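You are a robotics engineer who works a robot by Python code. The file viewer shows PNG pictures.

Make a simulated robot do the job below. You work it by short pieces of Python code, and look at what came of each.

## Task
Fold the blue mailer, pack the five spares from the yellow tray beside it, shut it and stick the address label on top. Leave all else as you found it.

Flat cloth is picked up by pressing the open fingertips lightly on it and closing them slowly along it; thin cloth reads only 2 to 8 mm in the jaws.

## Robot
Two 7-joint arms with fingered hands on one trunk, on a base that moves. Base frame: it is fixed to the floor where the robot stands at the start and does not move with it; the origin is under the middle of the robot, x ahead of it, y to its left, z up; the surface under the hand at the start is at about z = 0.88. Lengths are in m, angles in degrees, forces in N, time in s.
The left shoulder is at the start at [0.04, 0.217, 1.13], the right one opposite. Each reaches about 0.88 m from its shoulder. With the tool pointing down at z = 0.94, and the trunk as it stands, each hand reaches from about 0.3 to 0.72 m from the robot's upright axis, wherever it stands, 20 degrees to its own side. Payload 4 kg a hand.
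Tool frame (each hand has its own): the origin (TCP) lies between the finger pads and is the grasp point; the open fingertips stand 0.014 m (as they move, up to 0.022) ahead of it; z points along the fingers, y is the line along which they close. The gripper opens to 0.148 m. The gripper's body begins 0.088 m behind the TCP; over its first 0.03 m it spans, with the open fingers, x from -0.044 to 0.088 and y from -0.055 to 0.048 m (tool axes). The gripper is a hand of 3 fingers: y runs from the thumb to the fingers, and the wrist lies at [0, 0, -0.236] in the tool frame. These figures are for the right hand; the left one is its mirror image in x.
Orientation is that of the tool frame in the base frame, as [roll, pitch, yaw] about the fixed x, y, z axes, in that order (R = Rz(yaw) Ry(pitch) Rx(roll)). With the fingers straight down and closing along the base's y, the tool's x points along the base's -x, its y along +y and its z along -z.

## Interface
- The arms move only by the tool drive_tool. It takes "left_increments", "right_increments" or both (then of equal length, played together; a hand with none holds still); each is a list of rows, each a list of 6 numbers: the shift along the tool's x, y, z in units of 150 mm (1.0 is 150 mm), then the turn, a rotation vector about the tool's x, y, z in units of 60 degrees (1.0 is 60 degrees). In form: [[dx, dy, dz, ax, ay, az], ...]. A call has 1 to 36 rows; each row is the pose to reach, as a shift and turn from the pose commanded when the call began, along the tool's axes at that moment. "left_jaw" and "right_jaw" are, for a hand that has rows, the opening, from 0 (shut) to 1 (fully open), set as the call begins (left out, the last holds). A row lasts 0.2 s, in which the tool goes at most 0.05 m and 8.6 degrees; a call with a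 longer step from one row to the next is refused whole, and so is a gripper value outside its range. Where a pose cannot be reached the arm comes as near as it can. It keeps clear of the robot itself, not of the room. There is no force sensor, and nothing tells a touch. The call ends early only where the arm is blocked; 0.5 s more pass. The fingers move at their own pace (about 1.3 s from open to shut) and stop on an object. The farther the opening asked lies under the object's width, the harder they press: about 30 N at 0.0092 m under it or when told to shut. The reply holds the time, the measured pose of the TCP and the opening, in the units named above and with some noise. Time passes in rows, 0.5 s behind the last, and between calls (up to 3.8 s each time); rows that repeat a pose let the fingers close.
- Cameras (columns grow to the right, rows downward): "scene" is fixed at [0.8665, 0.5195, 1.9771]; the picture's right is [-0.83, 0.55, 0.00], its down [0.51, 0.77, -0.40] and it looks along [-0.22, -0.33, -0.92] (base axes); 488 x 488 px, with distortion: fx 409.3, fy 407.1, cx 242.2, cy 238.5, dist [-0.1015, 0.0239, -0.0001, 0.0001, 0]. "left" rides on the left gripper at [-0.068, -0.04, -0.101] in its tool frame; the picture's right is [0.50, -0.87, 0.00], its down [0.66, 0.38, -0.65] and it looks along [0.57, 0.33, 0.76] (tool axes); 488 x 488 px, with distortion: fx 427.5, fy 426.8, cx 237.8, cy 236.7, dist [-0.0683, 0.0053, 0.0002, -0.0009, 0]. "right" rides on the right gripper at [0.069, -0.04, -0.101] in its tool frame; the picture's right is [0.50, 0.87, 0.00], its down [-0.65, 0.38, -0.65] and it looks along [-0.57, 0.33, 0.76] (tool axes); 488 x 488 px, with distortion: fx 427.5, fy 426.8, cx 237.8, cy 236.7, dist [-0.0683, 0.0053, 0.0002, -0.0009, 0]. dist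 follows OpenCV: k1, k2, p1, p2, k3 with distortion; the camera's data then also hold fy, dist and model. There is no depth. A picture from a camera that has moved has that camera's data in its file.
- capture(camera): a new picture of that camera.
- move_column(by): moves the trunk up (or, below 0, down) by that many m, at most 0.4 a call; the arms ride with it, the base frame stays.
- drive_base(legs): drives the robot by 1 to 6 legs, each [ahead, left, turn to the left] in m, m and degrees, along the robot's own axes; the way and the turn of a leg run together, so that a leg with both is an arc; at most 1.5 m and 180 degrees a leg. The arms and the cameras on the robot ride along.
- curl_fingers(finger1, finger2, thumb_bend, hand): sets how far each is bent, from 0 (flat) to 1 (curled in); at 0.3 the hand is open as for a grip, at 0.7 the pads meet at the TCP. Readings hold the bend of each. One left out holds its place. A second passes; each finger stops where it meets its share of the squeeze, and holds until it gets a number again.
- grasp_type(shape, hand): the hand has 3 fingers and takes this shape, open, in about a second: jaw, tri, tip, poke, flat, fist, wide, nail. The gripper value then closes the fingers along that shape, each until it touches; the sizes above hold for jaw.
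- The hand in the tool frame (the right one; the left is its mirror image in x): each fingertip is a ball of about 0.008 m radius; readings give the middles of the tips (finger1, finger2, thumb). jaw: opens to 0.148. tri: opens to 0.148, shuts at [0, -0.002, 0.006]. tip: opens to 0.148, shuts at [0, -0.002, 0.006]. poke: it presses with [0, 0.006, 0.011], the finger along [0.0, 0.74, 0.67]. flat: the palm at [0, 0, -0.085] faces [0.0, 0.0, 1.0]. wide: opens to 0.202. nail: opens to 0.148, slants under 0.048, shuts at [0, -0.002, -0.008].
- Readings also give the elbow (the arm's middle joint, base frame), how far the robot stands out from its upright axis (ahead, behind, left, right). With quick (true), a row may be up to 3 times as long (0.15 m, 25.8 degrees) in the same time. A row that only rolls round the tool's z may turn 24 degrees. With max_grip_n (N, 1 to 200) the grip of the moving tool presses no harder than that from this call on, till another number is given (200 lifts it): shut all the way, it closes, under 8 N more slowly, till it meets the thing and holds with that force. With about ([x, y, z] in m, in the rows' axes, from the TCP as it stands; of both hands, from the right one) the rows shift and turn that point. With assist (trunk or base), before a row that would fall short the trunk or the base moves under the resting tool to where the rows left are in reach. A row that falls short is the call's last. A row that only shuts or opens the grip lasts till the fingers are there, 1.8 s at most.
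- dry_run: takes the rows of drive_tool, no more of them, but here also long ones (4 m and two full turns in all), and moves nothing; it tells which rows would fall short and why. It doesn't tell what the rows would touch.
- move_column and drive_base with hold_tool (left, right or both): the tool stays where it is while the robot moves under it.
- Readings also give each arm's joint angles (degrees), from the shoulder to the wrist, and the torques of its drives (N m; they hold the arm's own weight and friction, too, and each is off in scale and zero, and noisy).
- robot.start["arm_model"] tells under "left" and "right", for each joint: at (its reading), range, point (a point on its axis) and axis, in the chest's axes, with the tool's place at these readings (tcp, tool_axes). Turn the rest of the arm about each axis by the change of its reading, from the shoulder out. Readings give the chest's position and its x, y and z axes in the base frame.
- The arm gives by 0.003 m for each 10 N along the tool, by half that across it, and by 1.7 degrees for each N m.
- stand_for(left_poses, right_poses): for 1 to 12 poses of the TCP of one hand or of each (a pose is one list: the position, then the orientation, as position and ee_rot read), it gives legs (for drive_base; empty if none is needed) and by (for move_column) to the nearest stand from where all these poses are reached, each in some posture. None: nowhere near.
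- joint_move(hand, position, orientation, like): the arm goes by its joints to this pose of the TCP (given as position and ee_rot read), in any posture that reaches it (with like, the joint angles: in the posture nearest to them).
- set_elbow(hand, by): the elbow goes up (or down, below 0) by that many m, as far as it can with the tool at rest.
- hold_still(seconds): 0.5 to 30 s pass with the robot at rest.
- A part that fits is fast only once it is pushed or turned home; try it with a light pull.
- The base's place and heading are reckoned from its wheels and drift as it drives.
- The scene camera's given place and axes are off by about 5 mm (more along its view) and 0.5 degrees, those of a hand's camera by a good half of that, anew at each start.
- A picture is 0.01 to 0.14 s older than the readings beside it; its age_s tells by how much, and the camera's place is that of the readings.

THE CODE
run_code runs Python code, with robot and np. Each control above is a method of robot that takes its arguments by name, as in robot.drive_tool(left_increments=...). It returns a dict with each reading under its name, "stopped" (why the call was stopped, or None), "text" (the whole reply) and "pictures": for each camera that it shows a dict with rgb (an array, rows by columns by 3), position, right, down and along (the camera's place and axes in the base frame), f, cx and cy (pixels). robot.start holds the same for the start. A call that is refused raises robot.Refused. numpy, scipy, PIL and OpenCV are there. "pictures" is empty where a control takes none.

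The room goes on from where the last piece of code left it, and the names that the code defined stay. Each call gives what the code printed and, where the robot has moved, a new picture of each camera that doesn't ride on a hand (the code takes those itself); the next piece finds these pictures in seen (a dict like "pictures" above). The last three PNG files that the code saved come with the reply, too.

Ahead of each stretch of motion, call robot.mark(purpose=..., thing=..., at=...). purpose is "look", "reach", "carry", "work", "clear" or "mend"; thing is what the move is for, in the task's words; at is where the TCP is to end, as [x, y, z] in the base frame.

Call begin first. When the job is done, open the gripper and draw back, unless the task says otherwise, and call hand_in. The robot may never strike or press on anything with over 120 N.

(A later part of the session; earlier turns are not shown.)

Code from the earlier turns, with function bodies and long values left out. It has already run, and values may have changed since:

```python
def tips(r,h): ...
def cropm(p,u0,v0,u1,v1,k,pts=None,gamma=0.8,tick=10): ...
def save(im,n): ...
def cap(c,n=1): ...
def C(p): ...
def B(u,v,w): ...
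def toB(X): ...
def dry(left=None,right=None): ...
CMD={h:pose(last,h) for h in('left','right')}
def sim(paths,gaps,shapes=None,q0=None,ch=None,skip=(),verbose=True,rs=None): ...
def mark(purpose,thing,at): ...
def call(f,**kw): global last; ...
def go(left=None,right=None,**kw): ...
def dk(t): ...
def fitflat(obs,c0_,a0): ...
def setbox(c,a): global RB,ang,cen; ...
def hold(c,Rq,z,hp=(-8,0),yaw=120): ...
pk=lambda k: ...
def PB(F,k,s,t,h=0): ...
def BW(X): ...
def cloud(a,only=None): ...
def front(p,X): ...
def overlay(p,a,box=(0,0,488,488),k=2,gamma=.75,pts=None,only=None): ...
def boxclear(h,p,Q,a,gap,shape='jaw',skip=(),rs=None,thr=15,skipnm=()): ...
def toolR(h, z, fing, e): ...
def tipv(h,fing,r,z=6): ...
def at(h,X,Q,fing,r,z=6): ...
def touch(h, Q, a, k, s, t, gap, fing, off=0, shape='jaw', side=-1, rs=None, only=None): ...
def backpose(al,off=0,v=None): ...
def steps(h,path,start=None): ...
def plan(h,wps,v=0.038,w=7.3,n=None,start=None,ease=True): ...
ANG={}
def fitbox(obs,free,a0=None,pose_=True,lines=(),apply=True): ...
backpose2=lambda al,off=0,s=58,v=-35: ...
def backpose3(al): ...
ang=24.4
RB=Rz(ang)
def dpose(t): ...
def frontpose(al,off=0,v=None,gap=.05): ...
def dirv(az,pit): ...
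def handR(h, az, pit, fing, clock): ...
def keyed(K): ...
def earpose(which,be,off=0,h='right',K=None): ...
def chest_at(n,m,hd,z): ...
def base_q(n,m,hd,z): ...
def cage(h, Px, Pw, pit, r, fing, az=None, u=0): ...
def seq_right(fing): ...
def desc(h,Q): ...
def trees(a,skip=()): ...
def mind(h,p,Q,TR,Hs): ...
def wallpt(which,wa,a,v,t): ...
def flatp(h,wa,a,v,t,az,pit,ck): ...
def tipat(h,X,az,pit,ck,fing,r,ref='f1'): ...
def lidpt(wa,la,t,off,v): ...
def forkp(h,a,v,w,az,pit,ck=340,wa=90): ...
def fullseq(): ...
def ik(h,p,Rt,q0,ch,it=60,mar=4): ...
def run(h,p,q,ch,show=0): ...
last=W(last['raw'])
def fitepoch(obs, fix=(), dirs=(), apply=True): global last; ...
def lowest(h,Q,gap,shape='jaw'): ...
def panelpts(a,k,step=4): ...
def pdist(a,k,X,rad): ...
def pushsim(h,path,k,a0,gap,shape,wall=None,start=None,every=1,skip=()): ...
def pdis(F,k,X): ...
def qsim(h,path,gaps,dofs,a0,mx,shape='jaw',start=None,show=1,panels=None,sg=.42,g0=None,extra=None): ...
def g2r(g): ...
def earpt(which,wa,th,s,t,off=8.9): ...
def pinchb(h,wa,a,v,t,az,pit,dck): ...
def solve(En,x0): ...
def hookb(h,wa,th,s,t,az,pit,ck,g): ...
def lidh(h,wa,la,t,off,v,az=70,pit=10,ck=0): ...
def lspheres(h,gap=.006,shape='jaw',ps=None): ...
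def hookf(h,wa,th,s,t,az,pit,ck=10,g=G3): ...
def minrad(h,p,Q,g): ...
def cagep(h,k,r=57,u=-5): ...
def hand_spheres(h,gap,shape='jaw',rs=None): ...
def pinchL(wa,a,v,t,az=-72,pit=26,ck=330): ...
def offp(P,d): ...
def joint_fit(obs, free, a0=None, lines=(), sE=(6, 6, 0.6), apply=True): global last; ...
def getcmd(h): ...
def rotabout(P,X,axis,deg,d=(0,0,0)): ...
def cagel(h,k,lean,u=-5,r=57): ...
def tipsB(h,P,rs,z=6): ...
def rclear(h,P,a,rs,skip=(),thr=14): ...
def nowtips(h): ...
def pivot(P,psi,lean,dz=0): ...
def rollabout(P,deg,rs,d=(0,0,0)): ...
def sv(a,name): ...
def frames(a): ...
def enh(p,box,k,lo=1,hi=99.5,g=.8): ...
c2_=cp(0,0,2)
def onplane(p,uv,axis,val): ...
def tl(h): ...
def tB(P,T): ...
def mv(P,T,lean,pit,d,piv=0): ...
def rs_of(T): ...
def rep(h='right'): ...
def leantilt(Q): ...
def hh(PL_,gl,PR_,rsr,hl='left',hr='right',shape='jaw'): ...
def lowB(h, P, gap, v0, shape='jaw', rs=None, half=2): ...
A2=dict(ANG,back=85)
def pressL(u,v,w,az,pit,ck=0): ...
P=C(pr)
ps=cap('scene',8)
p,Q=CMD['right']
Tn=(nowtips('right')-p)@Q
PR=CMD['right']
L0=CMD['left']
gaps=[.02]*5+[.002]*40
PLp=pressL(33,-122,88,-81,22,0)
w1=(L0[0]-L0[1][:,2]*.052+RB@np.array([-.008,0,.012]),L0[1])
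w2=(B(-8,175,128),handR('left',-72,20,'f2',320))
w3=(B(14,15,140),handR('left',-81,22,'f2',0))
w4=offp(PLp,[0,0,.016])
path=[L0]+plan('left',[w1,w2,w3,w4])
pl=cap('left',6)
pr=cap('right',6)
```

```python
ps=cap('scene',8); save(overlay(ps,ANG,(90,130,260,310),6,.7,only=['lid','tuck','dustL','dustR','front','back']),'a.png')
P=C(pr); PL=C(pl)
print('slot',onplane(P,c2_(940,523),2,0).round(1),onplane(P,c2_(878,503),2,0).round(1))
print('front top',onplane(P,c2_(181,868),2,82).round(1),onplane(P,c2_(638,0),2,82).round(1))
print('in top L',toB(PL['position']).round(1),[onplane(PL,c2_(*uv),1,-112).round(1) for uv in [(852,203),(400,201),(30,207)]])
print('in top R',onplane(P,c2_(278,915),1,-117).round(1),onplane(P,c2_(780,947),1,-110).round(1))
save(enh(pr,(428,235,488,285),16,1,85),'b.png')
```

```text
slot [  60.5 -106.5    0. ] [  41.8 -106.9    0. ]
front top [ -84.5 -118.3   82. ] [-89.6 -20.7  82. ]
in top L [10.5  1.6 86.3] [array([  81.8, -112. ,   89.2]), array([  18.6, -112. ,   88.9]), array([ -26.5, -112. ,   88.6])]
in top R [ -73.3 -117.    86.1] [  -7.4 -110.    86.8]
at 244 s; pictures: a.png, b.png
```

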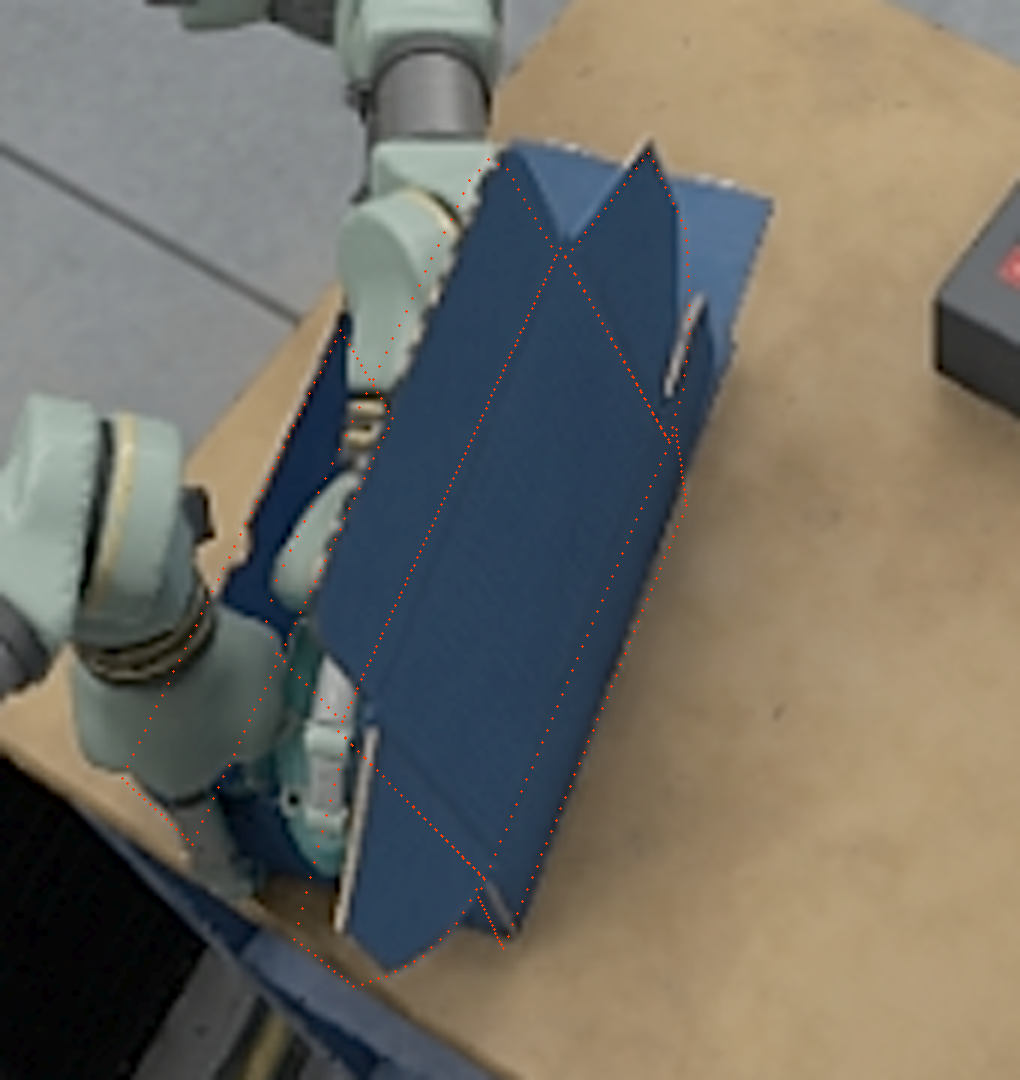

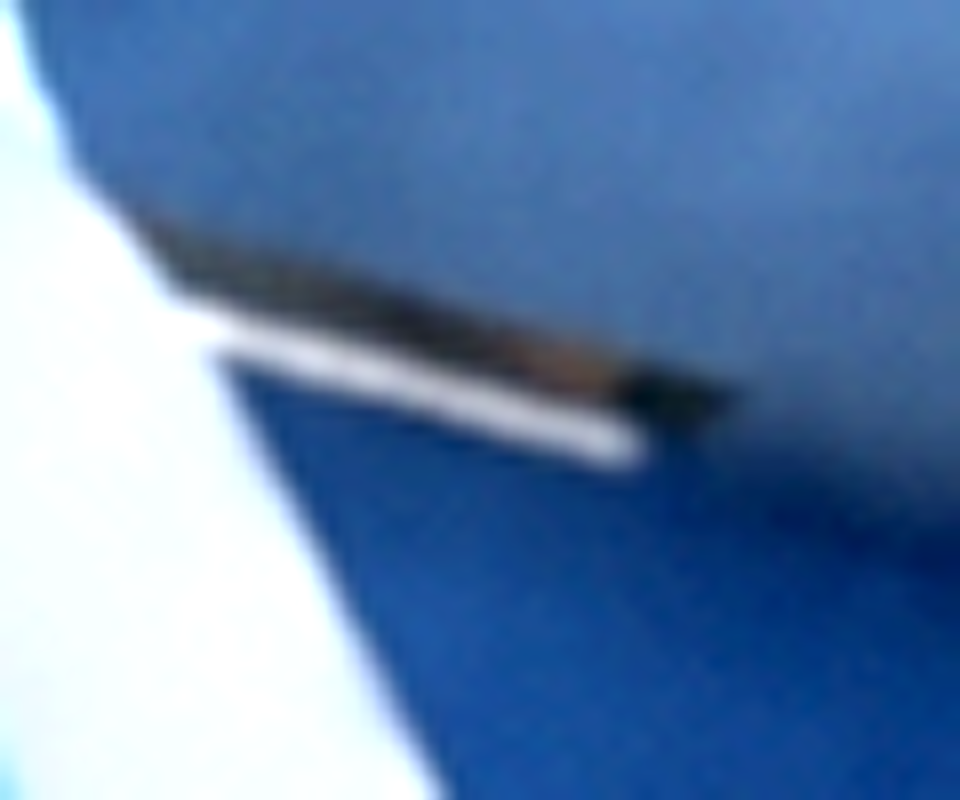

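```python
setbox(B(-2.5,5,0),ang+2.4)
P1=offp(CMD['left'],RB@np.array([2,1,-30])/1000)
path=plan('left',[P1],n=6)+[P1]
mark('work','top of the right wall of the blue mailer',P1[0])
r0=last
go(left=path,left_jaw=0,max_grip_n=40); rep('left')
cap('left',1); pl=cap('left',6); pr=cap('right',8)
save(cropm(pl,0,0,488,488,2,None,.55),'a.png'); save(enh(pr,(428,235,488,285),16,1,85),'b.png'); save(enh(pr,(85,410,165,480),12,1,97),'c.png')
print(toB(tips(last,'right')).round(1).tolist(),last['right_bend'])
```

```text
box T [ 0.7419 -0.3325  0.8821] yaw T 106.12
left B [  30.2 -126.6   98.9] err [-2.   0.8  8.5] ang 0.4 gap 0.0 q [ 60.  40. -55. 102. -94.  53.  75.] elbT [ 0.49 -0.57  0.99]
[[24.6, -133.1, 97.7], [31.5, -134.4, 103.9], [34.4, -130.5, 94.9]] [0.71, 0.7, 0.7] F [-4.  -3.8 16.1] other [ -57.3 -105.6   19.8] []
[[-60.8, -108.6, 23.8], [-49.2, -129.0, 14.3], [-96.3, -102.2, 10.6]] [0.77, 0.6, 0.52]
at 246 s; pictures: scene, a.png, b.png, c.png
```

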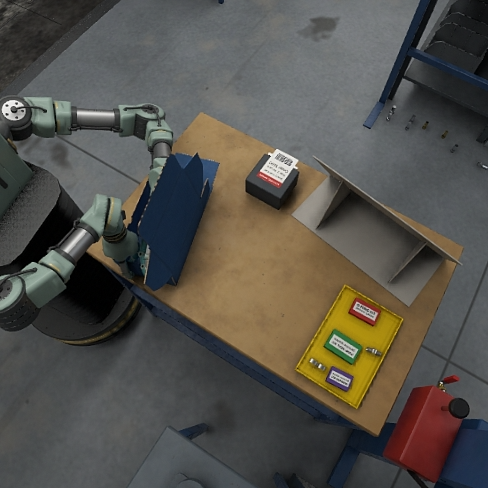

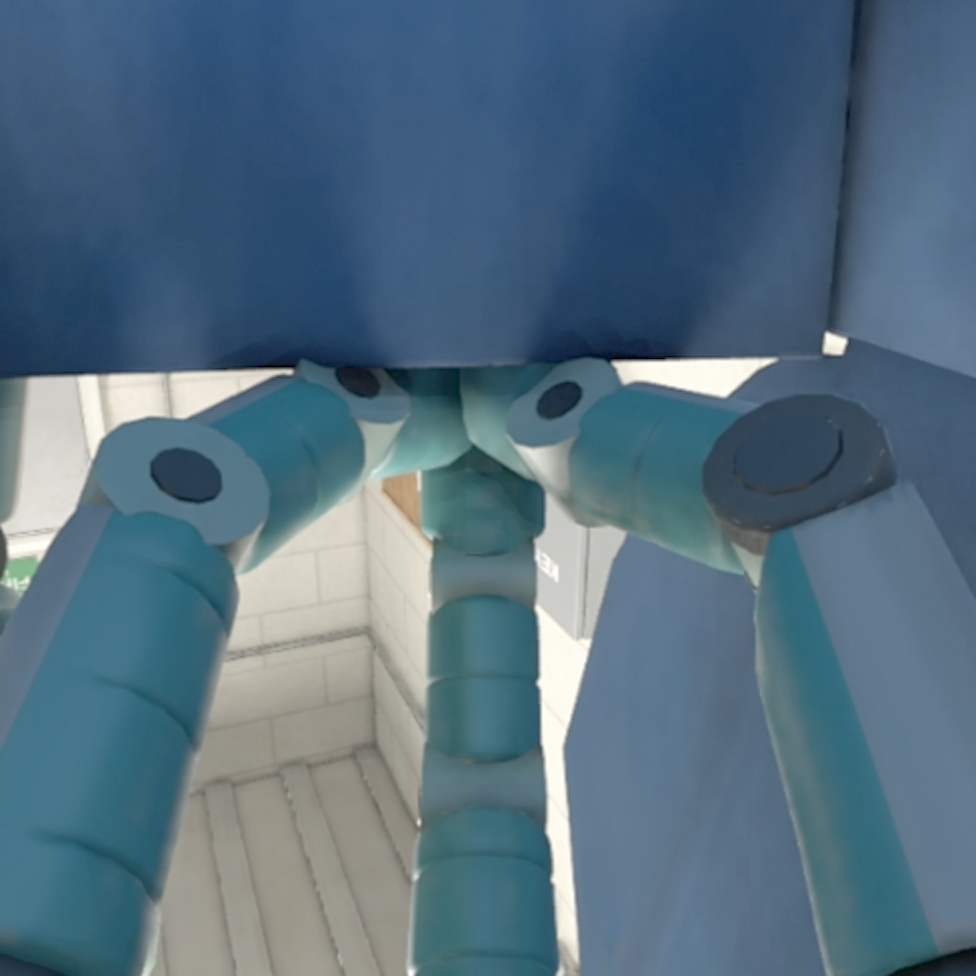

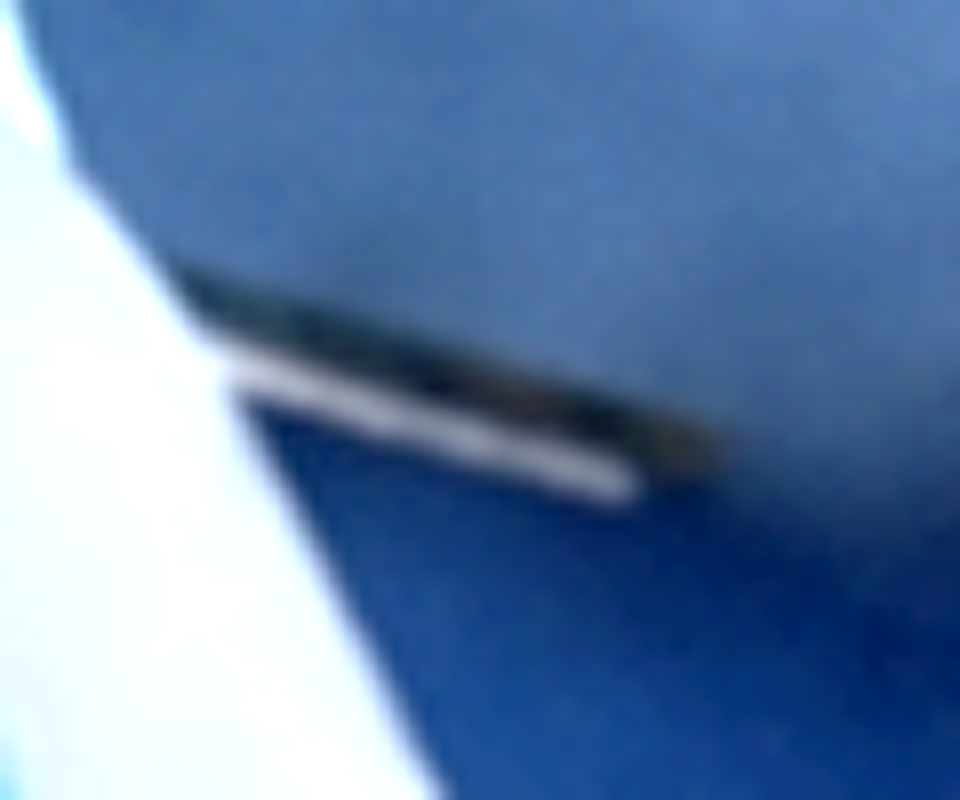

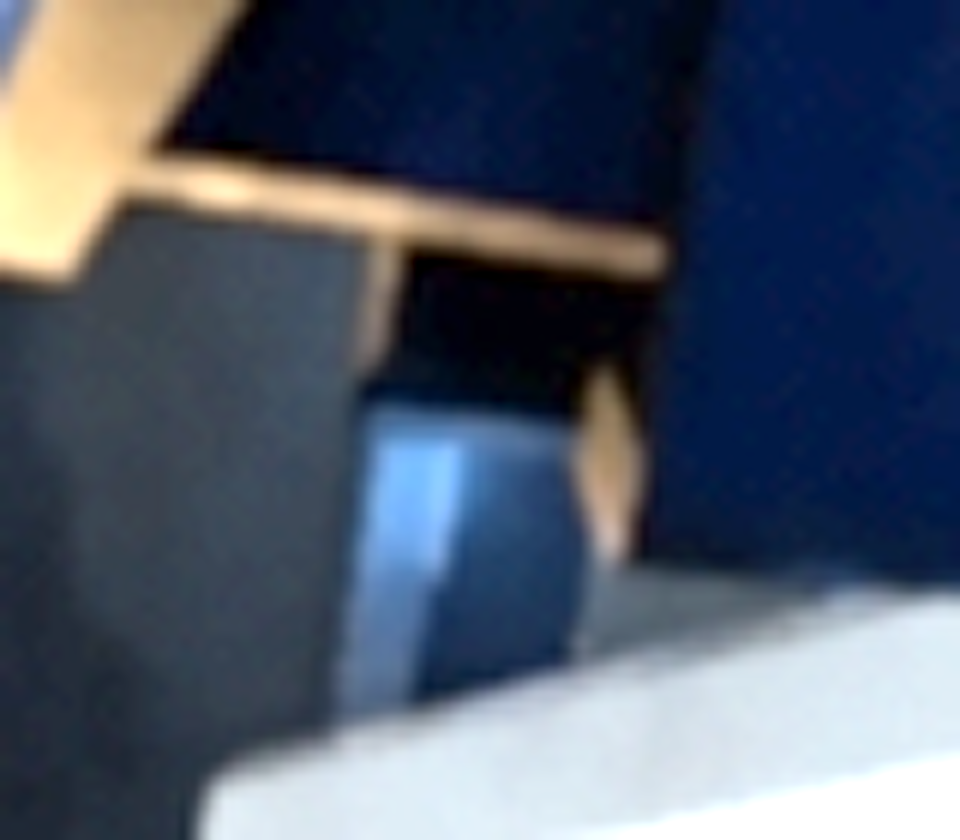

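```python
P1=offp(CMD['left'],RB@np.array([0,0,-12])/1000); P2_=offp(CMD['right'],RB@np.array([0,0,-3])/1000)
mark('work','top of the right wall of the blue mailer',P1[0])
r0=last
go(left=plan('left',[P1],n=4)+[P1],right=plan('right',[P2_],n=4),max_grip_n=28); rep('left')
cap('left',1); pl=cap('left',6); pr=cap('right',8)
save(cropm(pl,0,0,488,488,2,None,.55),'a.png'); save(enh(pr,(428,235,488,285),16,1,85),'b.png'); save(enh(pr,(85,410,165,480),12,1,97),'c.png')
print(toB(tips(last,'right')).round(1).tolist(),last['right_bend'])
```

```text
left B [  32.  -125.8   95.1] err [-0.2  1.5 16.7] ang 1.0 gap 0.0 q [ 60.  40. -55. 102. -94.  53.  73.] elbT [ 0.49 -0.56  0.99]
right B [ -58.6 -106.1   18.9] err [-0.6  0.7  3.1] ang 0.5 gap 0.0236 q [ 102.    1. -104.   93.  128. -104.  120.] elbT [ 1.1  -0.39  1.2 ]
[[24.0, -133.3, 99.0], [34.9, -134.9, 101.1], [34.1, -129.5, 93.7]] [0.72, 0.69, 0.7] F [ 2.8  0.2 10.9] other [ -58.6 -106.1   18.9] []
[[-62.6, -106.5, 22.4], [-50.5, -129.4, 13.4], [-97.7, -102.7, 9.4]] [0.77, 0.6, 0.52]
at 247 s; pictures: scene, a.png, b.png, c.png
```

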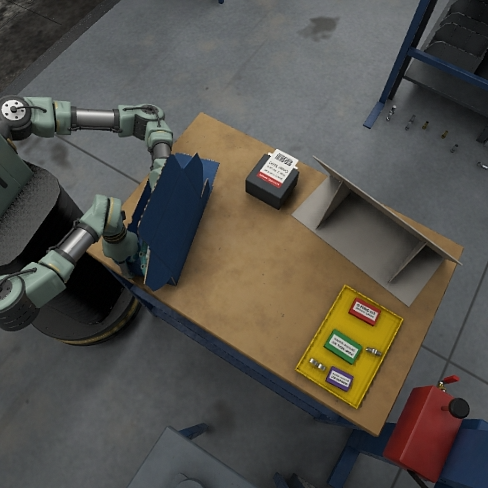

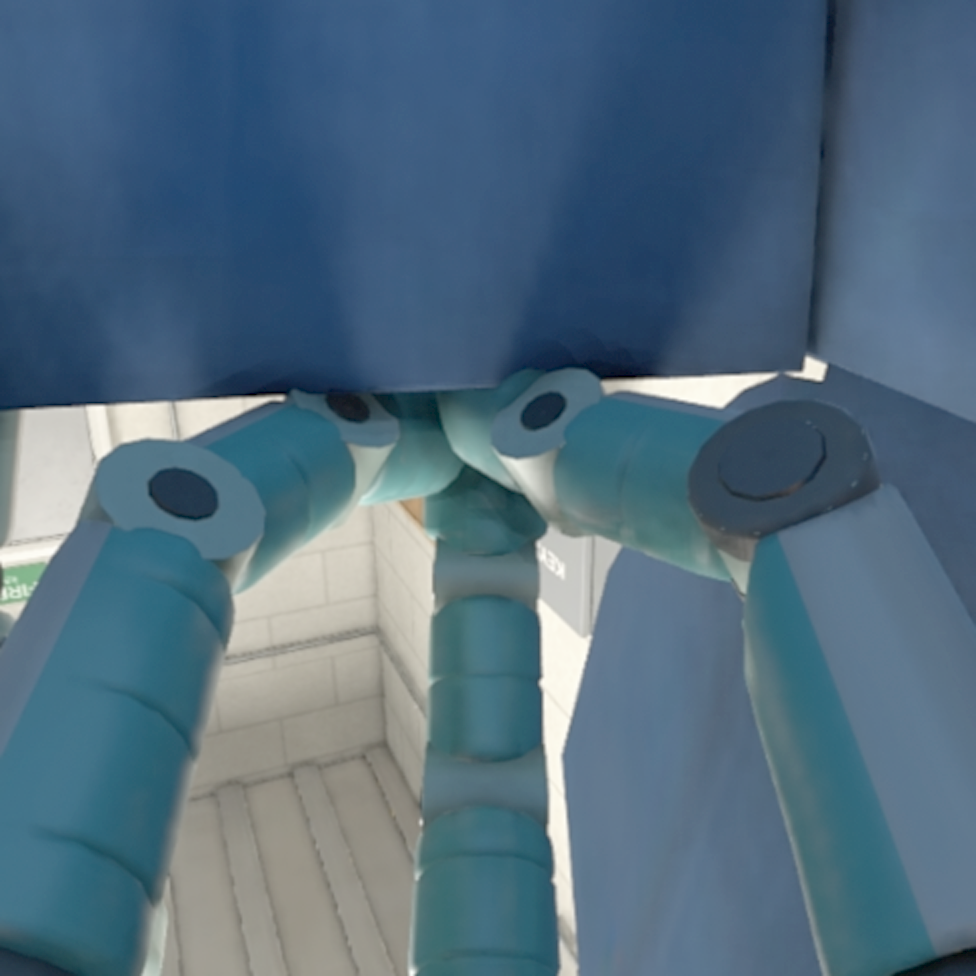

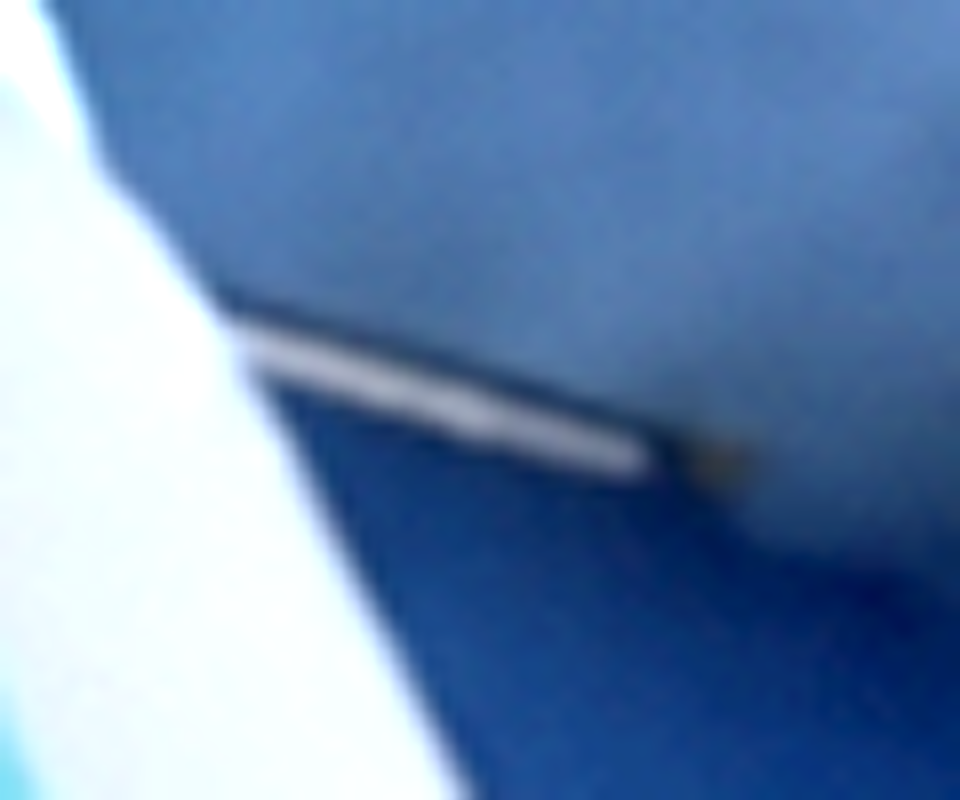

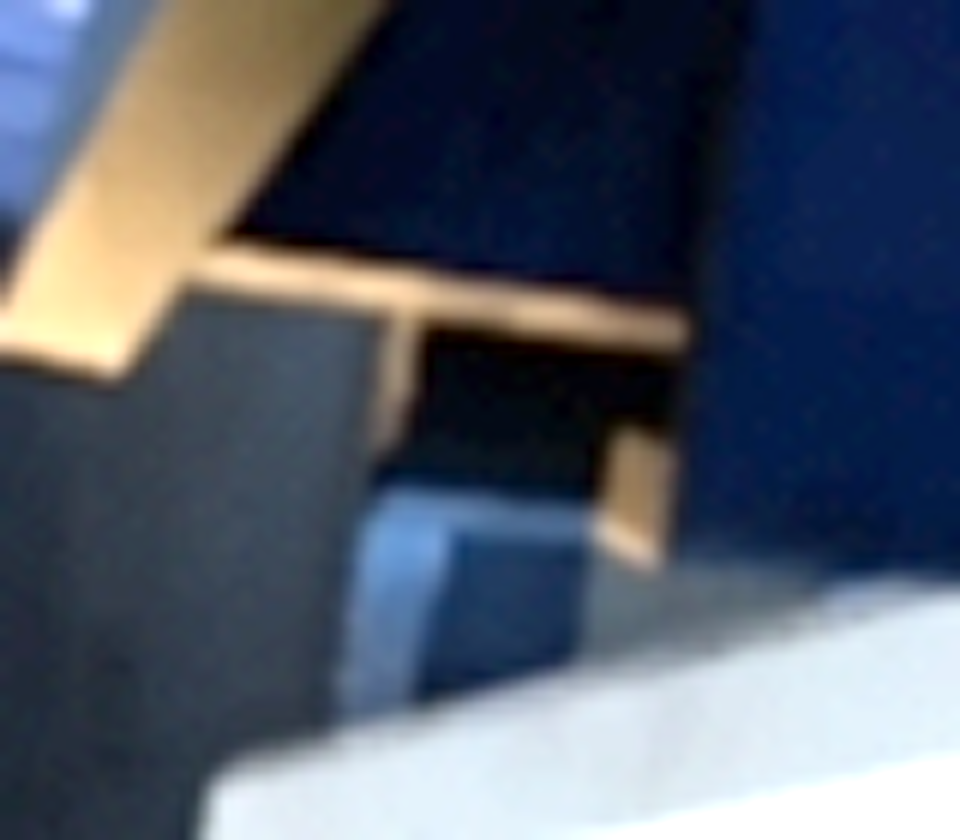

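```python
P1=offp(CMD['left'],RB@np.array([0,0,-7])/1000)
r0=last
go(left=plan('left',[P1],n=3)+[P1],max_grip_n=40); rep('left')
cap('left',1); pl=cap('left',6); pr=cap('right',10)
save(cropm(pr,0,0,488,488,2,None,.55),'a.png'); save(enh(pr,(428,235,488,285),16,1,85),'b.png'); save(enh(pr,(85,410,165,480),12,1,97),'c.png')
print(toB(tips(last,'right')).round(1).tolist(),last['right_bend'])
```

```text
left B [  34.9 -129.8   88.2] err [ 2.8 -2.4 16.8] ang 1.5 gap 0.0 q [ 59.  39. -55. 101. -94.  52.  72.] elbT [ 0.49 -0.56  0.98]
[[36.2, -132.3, 110.9], [47.2, -126.7, 84.1], [24.7, -129.8, 94.5]] [0.8, 0.76, 0.75] F [ 4.8 -8.9  1.2] other [ -59.7 -105.9   17.8] []
[[-63.7, -106.7, 21.8], [-51.7, -129.3, 12.3], [-98.8, -102.5, 8.4]] [0.77, 0.61, 0.52]
at 248 s; pictures: scene, a.png, b.png, c.png
```

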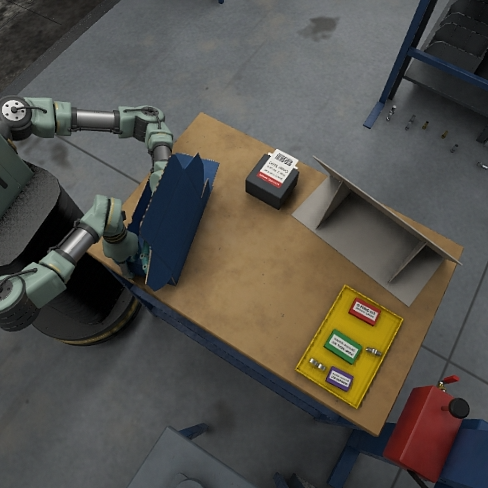

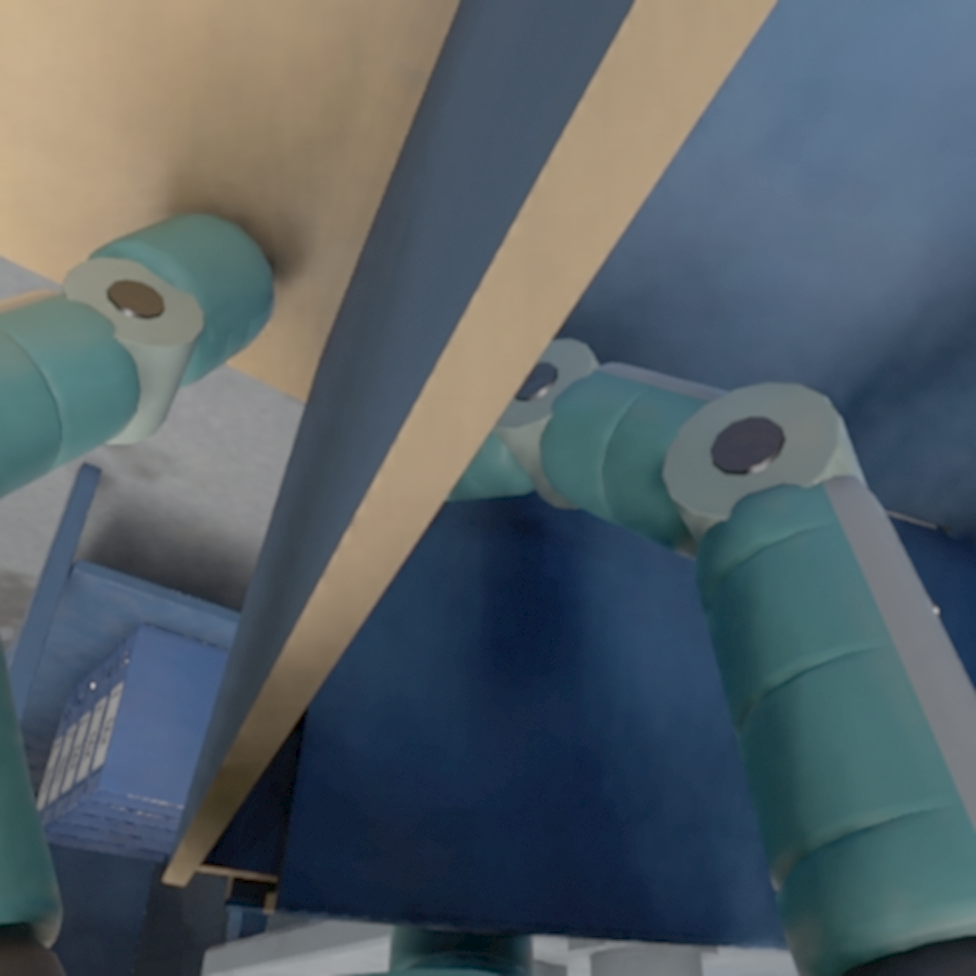

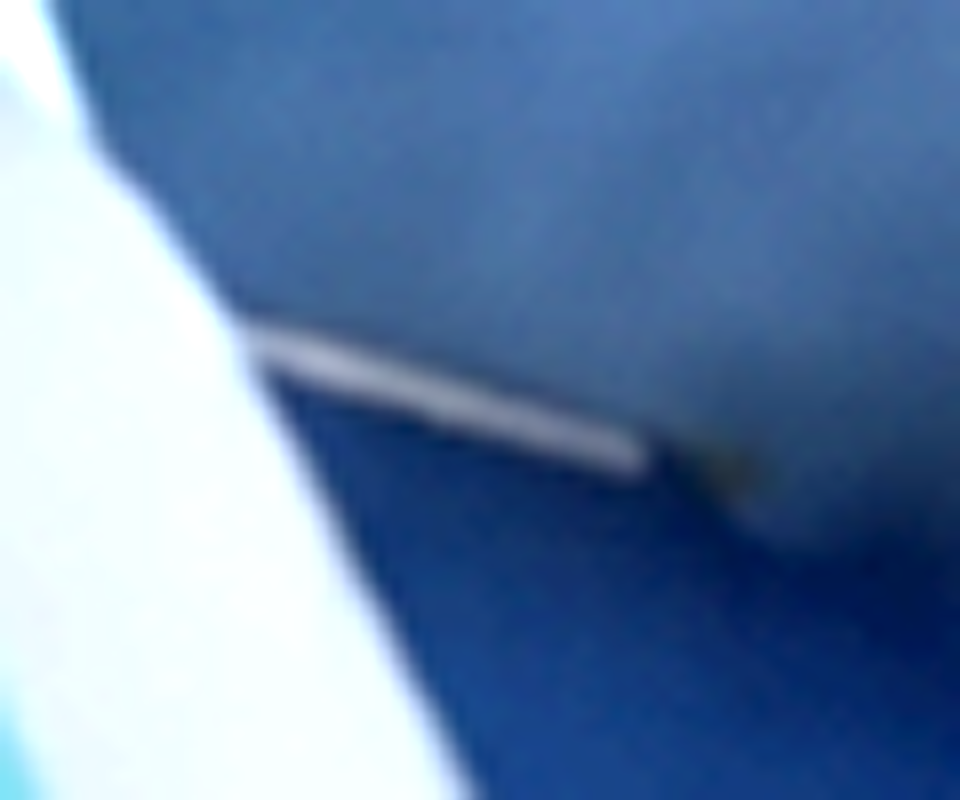

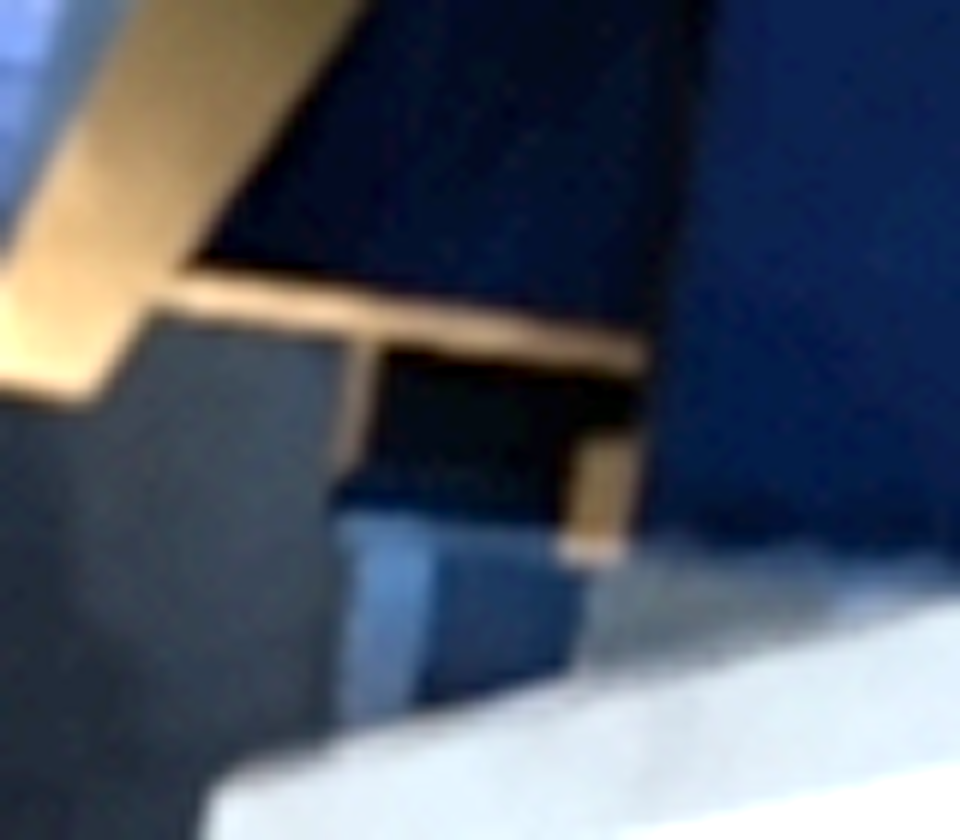

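```python
P1=offp(CMD['left'],RB@np.array([0,4,42])/1000)
mark('clear','top of the right wall of the blue mailer',P1[0])
r0=last
go(left=plan('left',[P1],n=4),left_jaw=.05,max_grip_n=20); rep('left')
cap('right',1); pa=cap('right',8)
mark('work','right inner wall of the blue mailer (checking that it holds)',CMD['right'][0])
call('curl_fingers',finger1=.71,finger2=.57,hand='right'); rep()
cap('right',3); pr=cap('right',8)
save(cropm(pr,0,0,488,488,2,None,.55),'a.png'); save(np.hstack([enh(pa,(428,235,488,285),9,1,85),enh(pr,(428,235,488,285),9,1,85)]),'b.png'); save(np.hstack([enh(pa,(85,410,165,480),7,1,97),enh(pr,(85,410,165,480),7,1,97)]),'c.png')
```

```text
left B [  32.9 -125.2  112.8] err [ 0.8 -1.8 -0.6] ang 0.2 gap 0.009 q [ 62.  40. -55. 103. -94.  55.  76.] elbT [ 0.49 -0.56  1.  ]
[[21.6, -129.9, 104.7], [34.1, -135.6, 123.1], [44.6, -127.0, 104.6]] [0.67, 0.67, 0.67] F [ -3.5   7.2 -27.9] other [ -59.4 -105.7   17.4] []
[[-57.3, -99.5, 11.5], [-45.8, -135.0, 12.7], [-97.1, -101.6, 9.3]] [0.72, 0.57, 0.52] F [-2.4 -1.2 -1.4] other [  33.1 -125.3  112.4] []
at 252 s; pictures: scene, a.png, b.png, c.png
```

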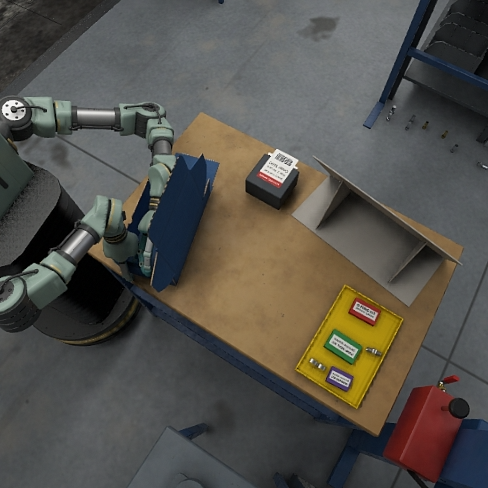

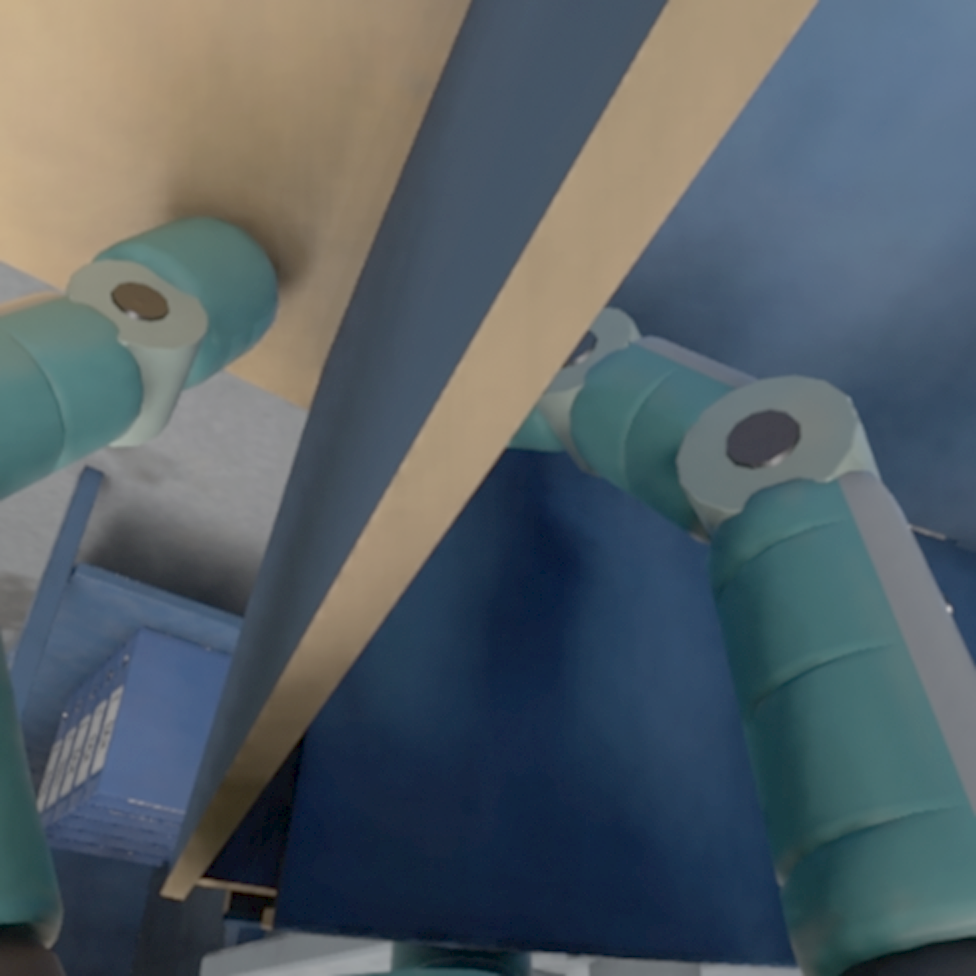

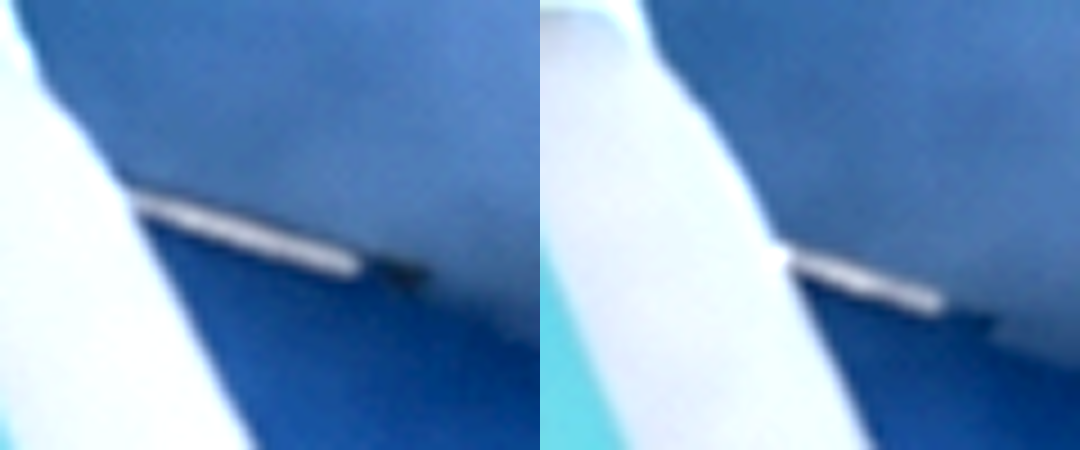

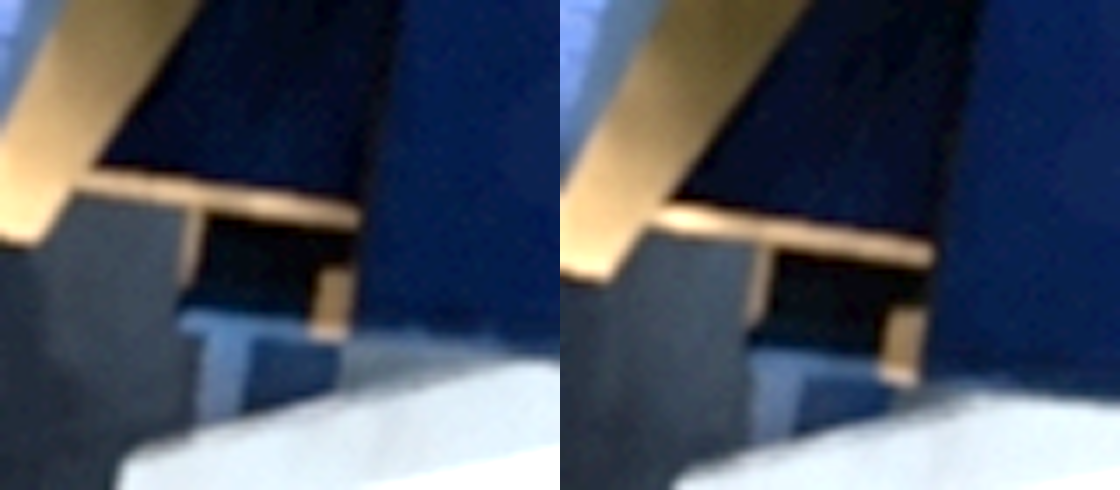

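```python
ANG.update(inR=180,skR=-8,back=82,ebL=8)
ps=cap('scene',10); save(overlay(ps,ANG,(90,130,260,310),6,.7,only=['lid','tuck','dustL','dustR','front','back','efL','ebL','inL']),'a.png')
save(cropm(ps,90,130,260,310,6,None,.6),'b.png')
pl=cap('left',4); save(overlay(pl,ANG,(0,0,488,488),2,.55,only=['inR','back','dustR','lid']),'c.png')
```

```text
at 252 s; pictures: a.png, b.png, c.png
```

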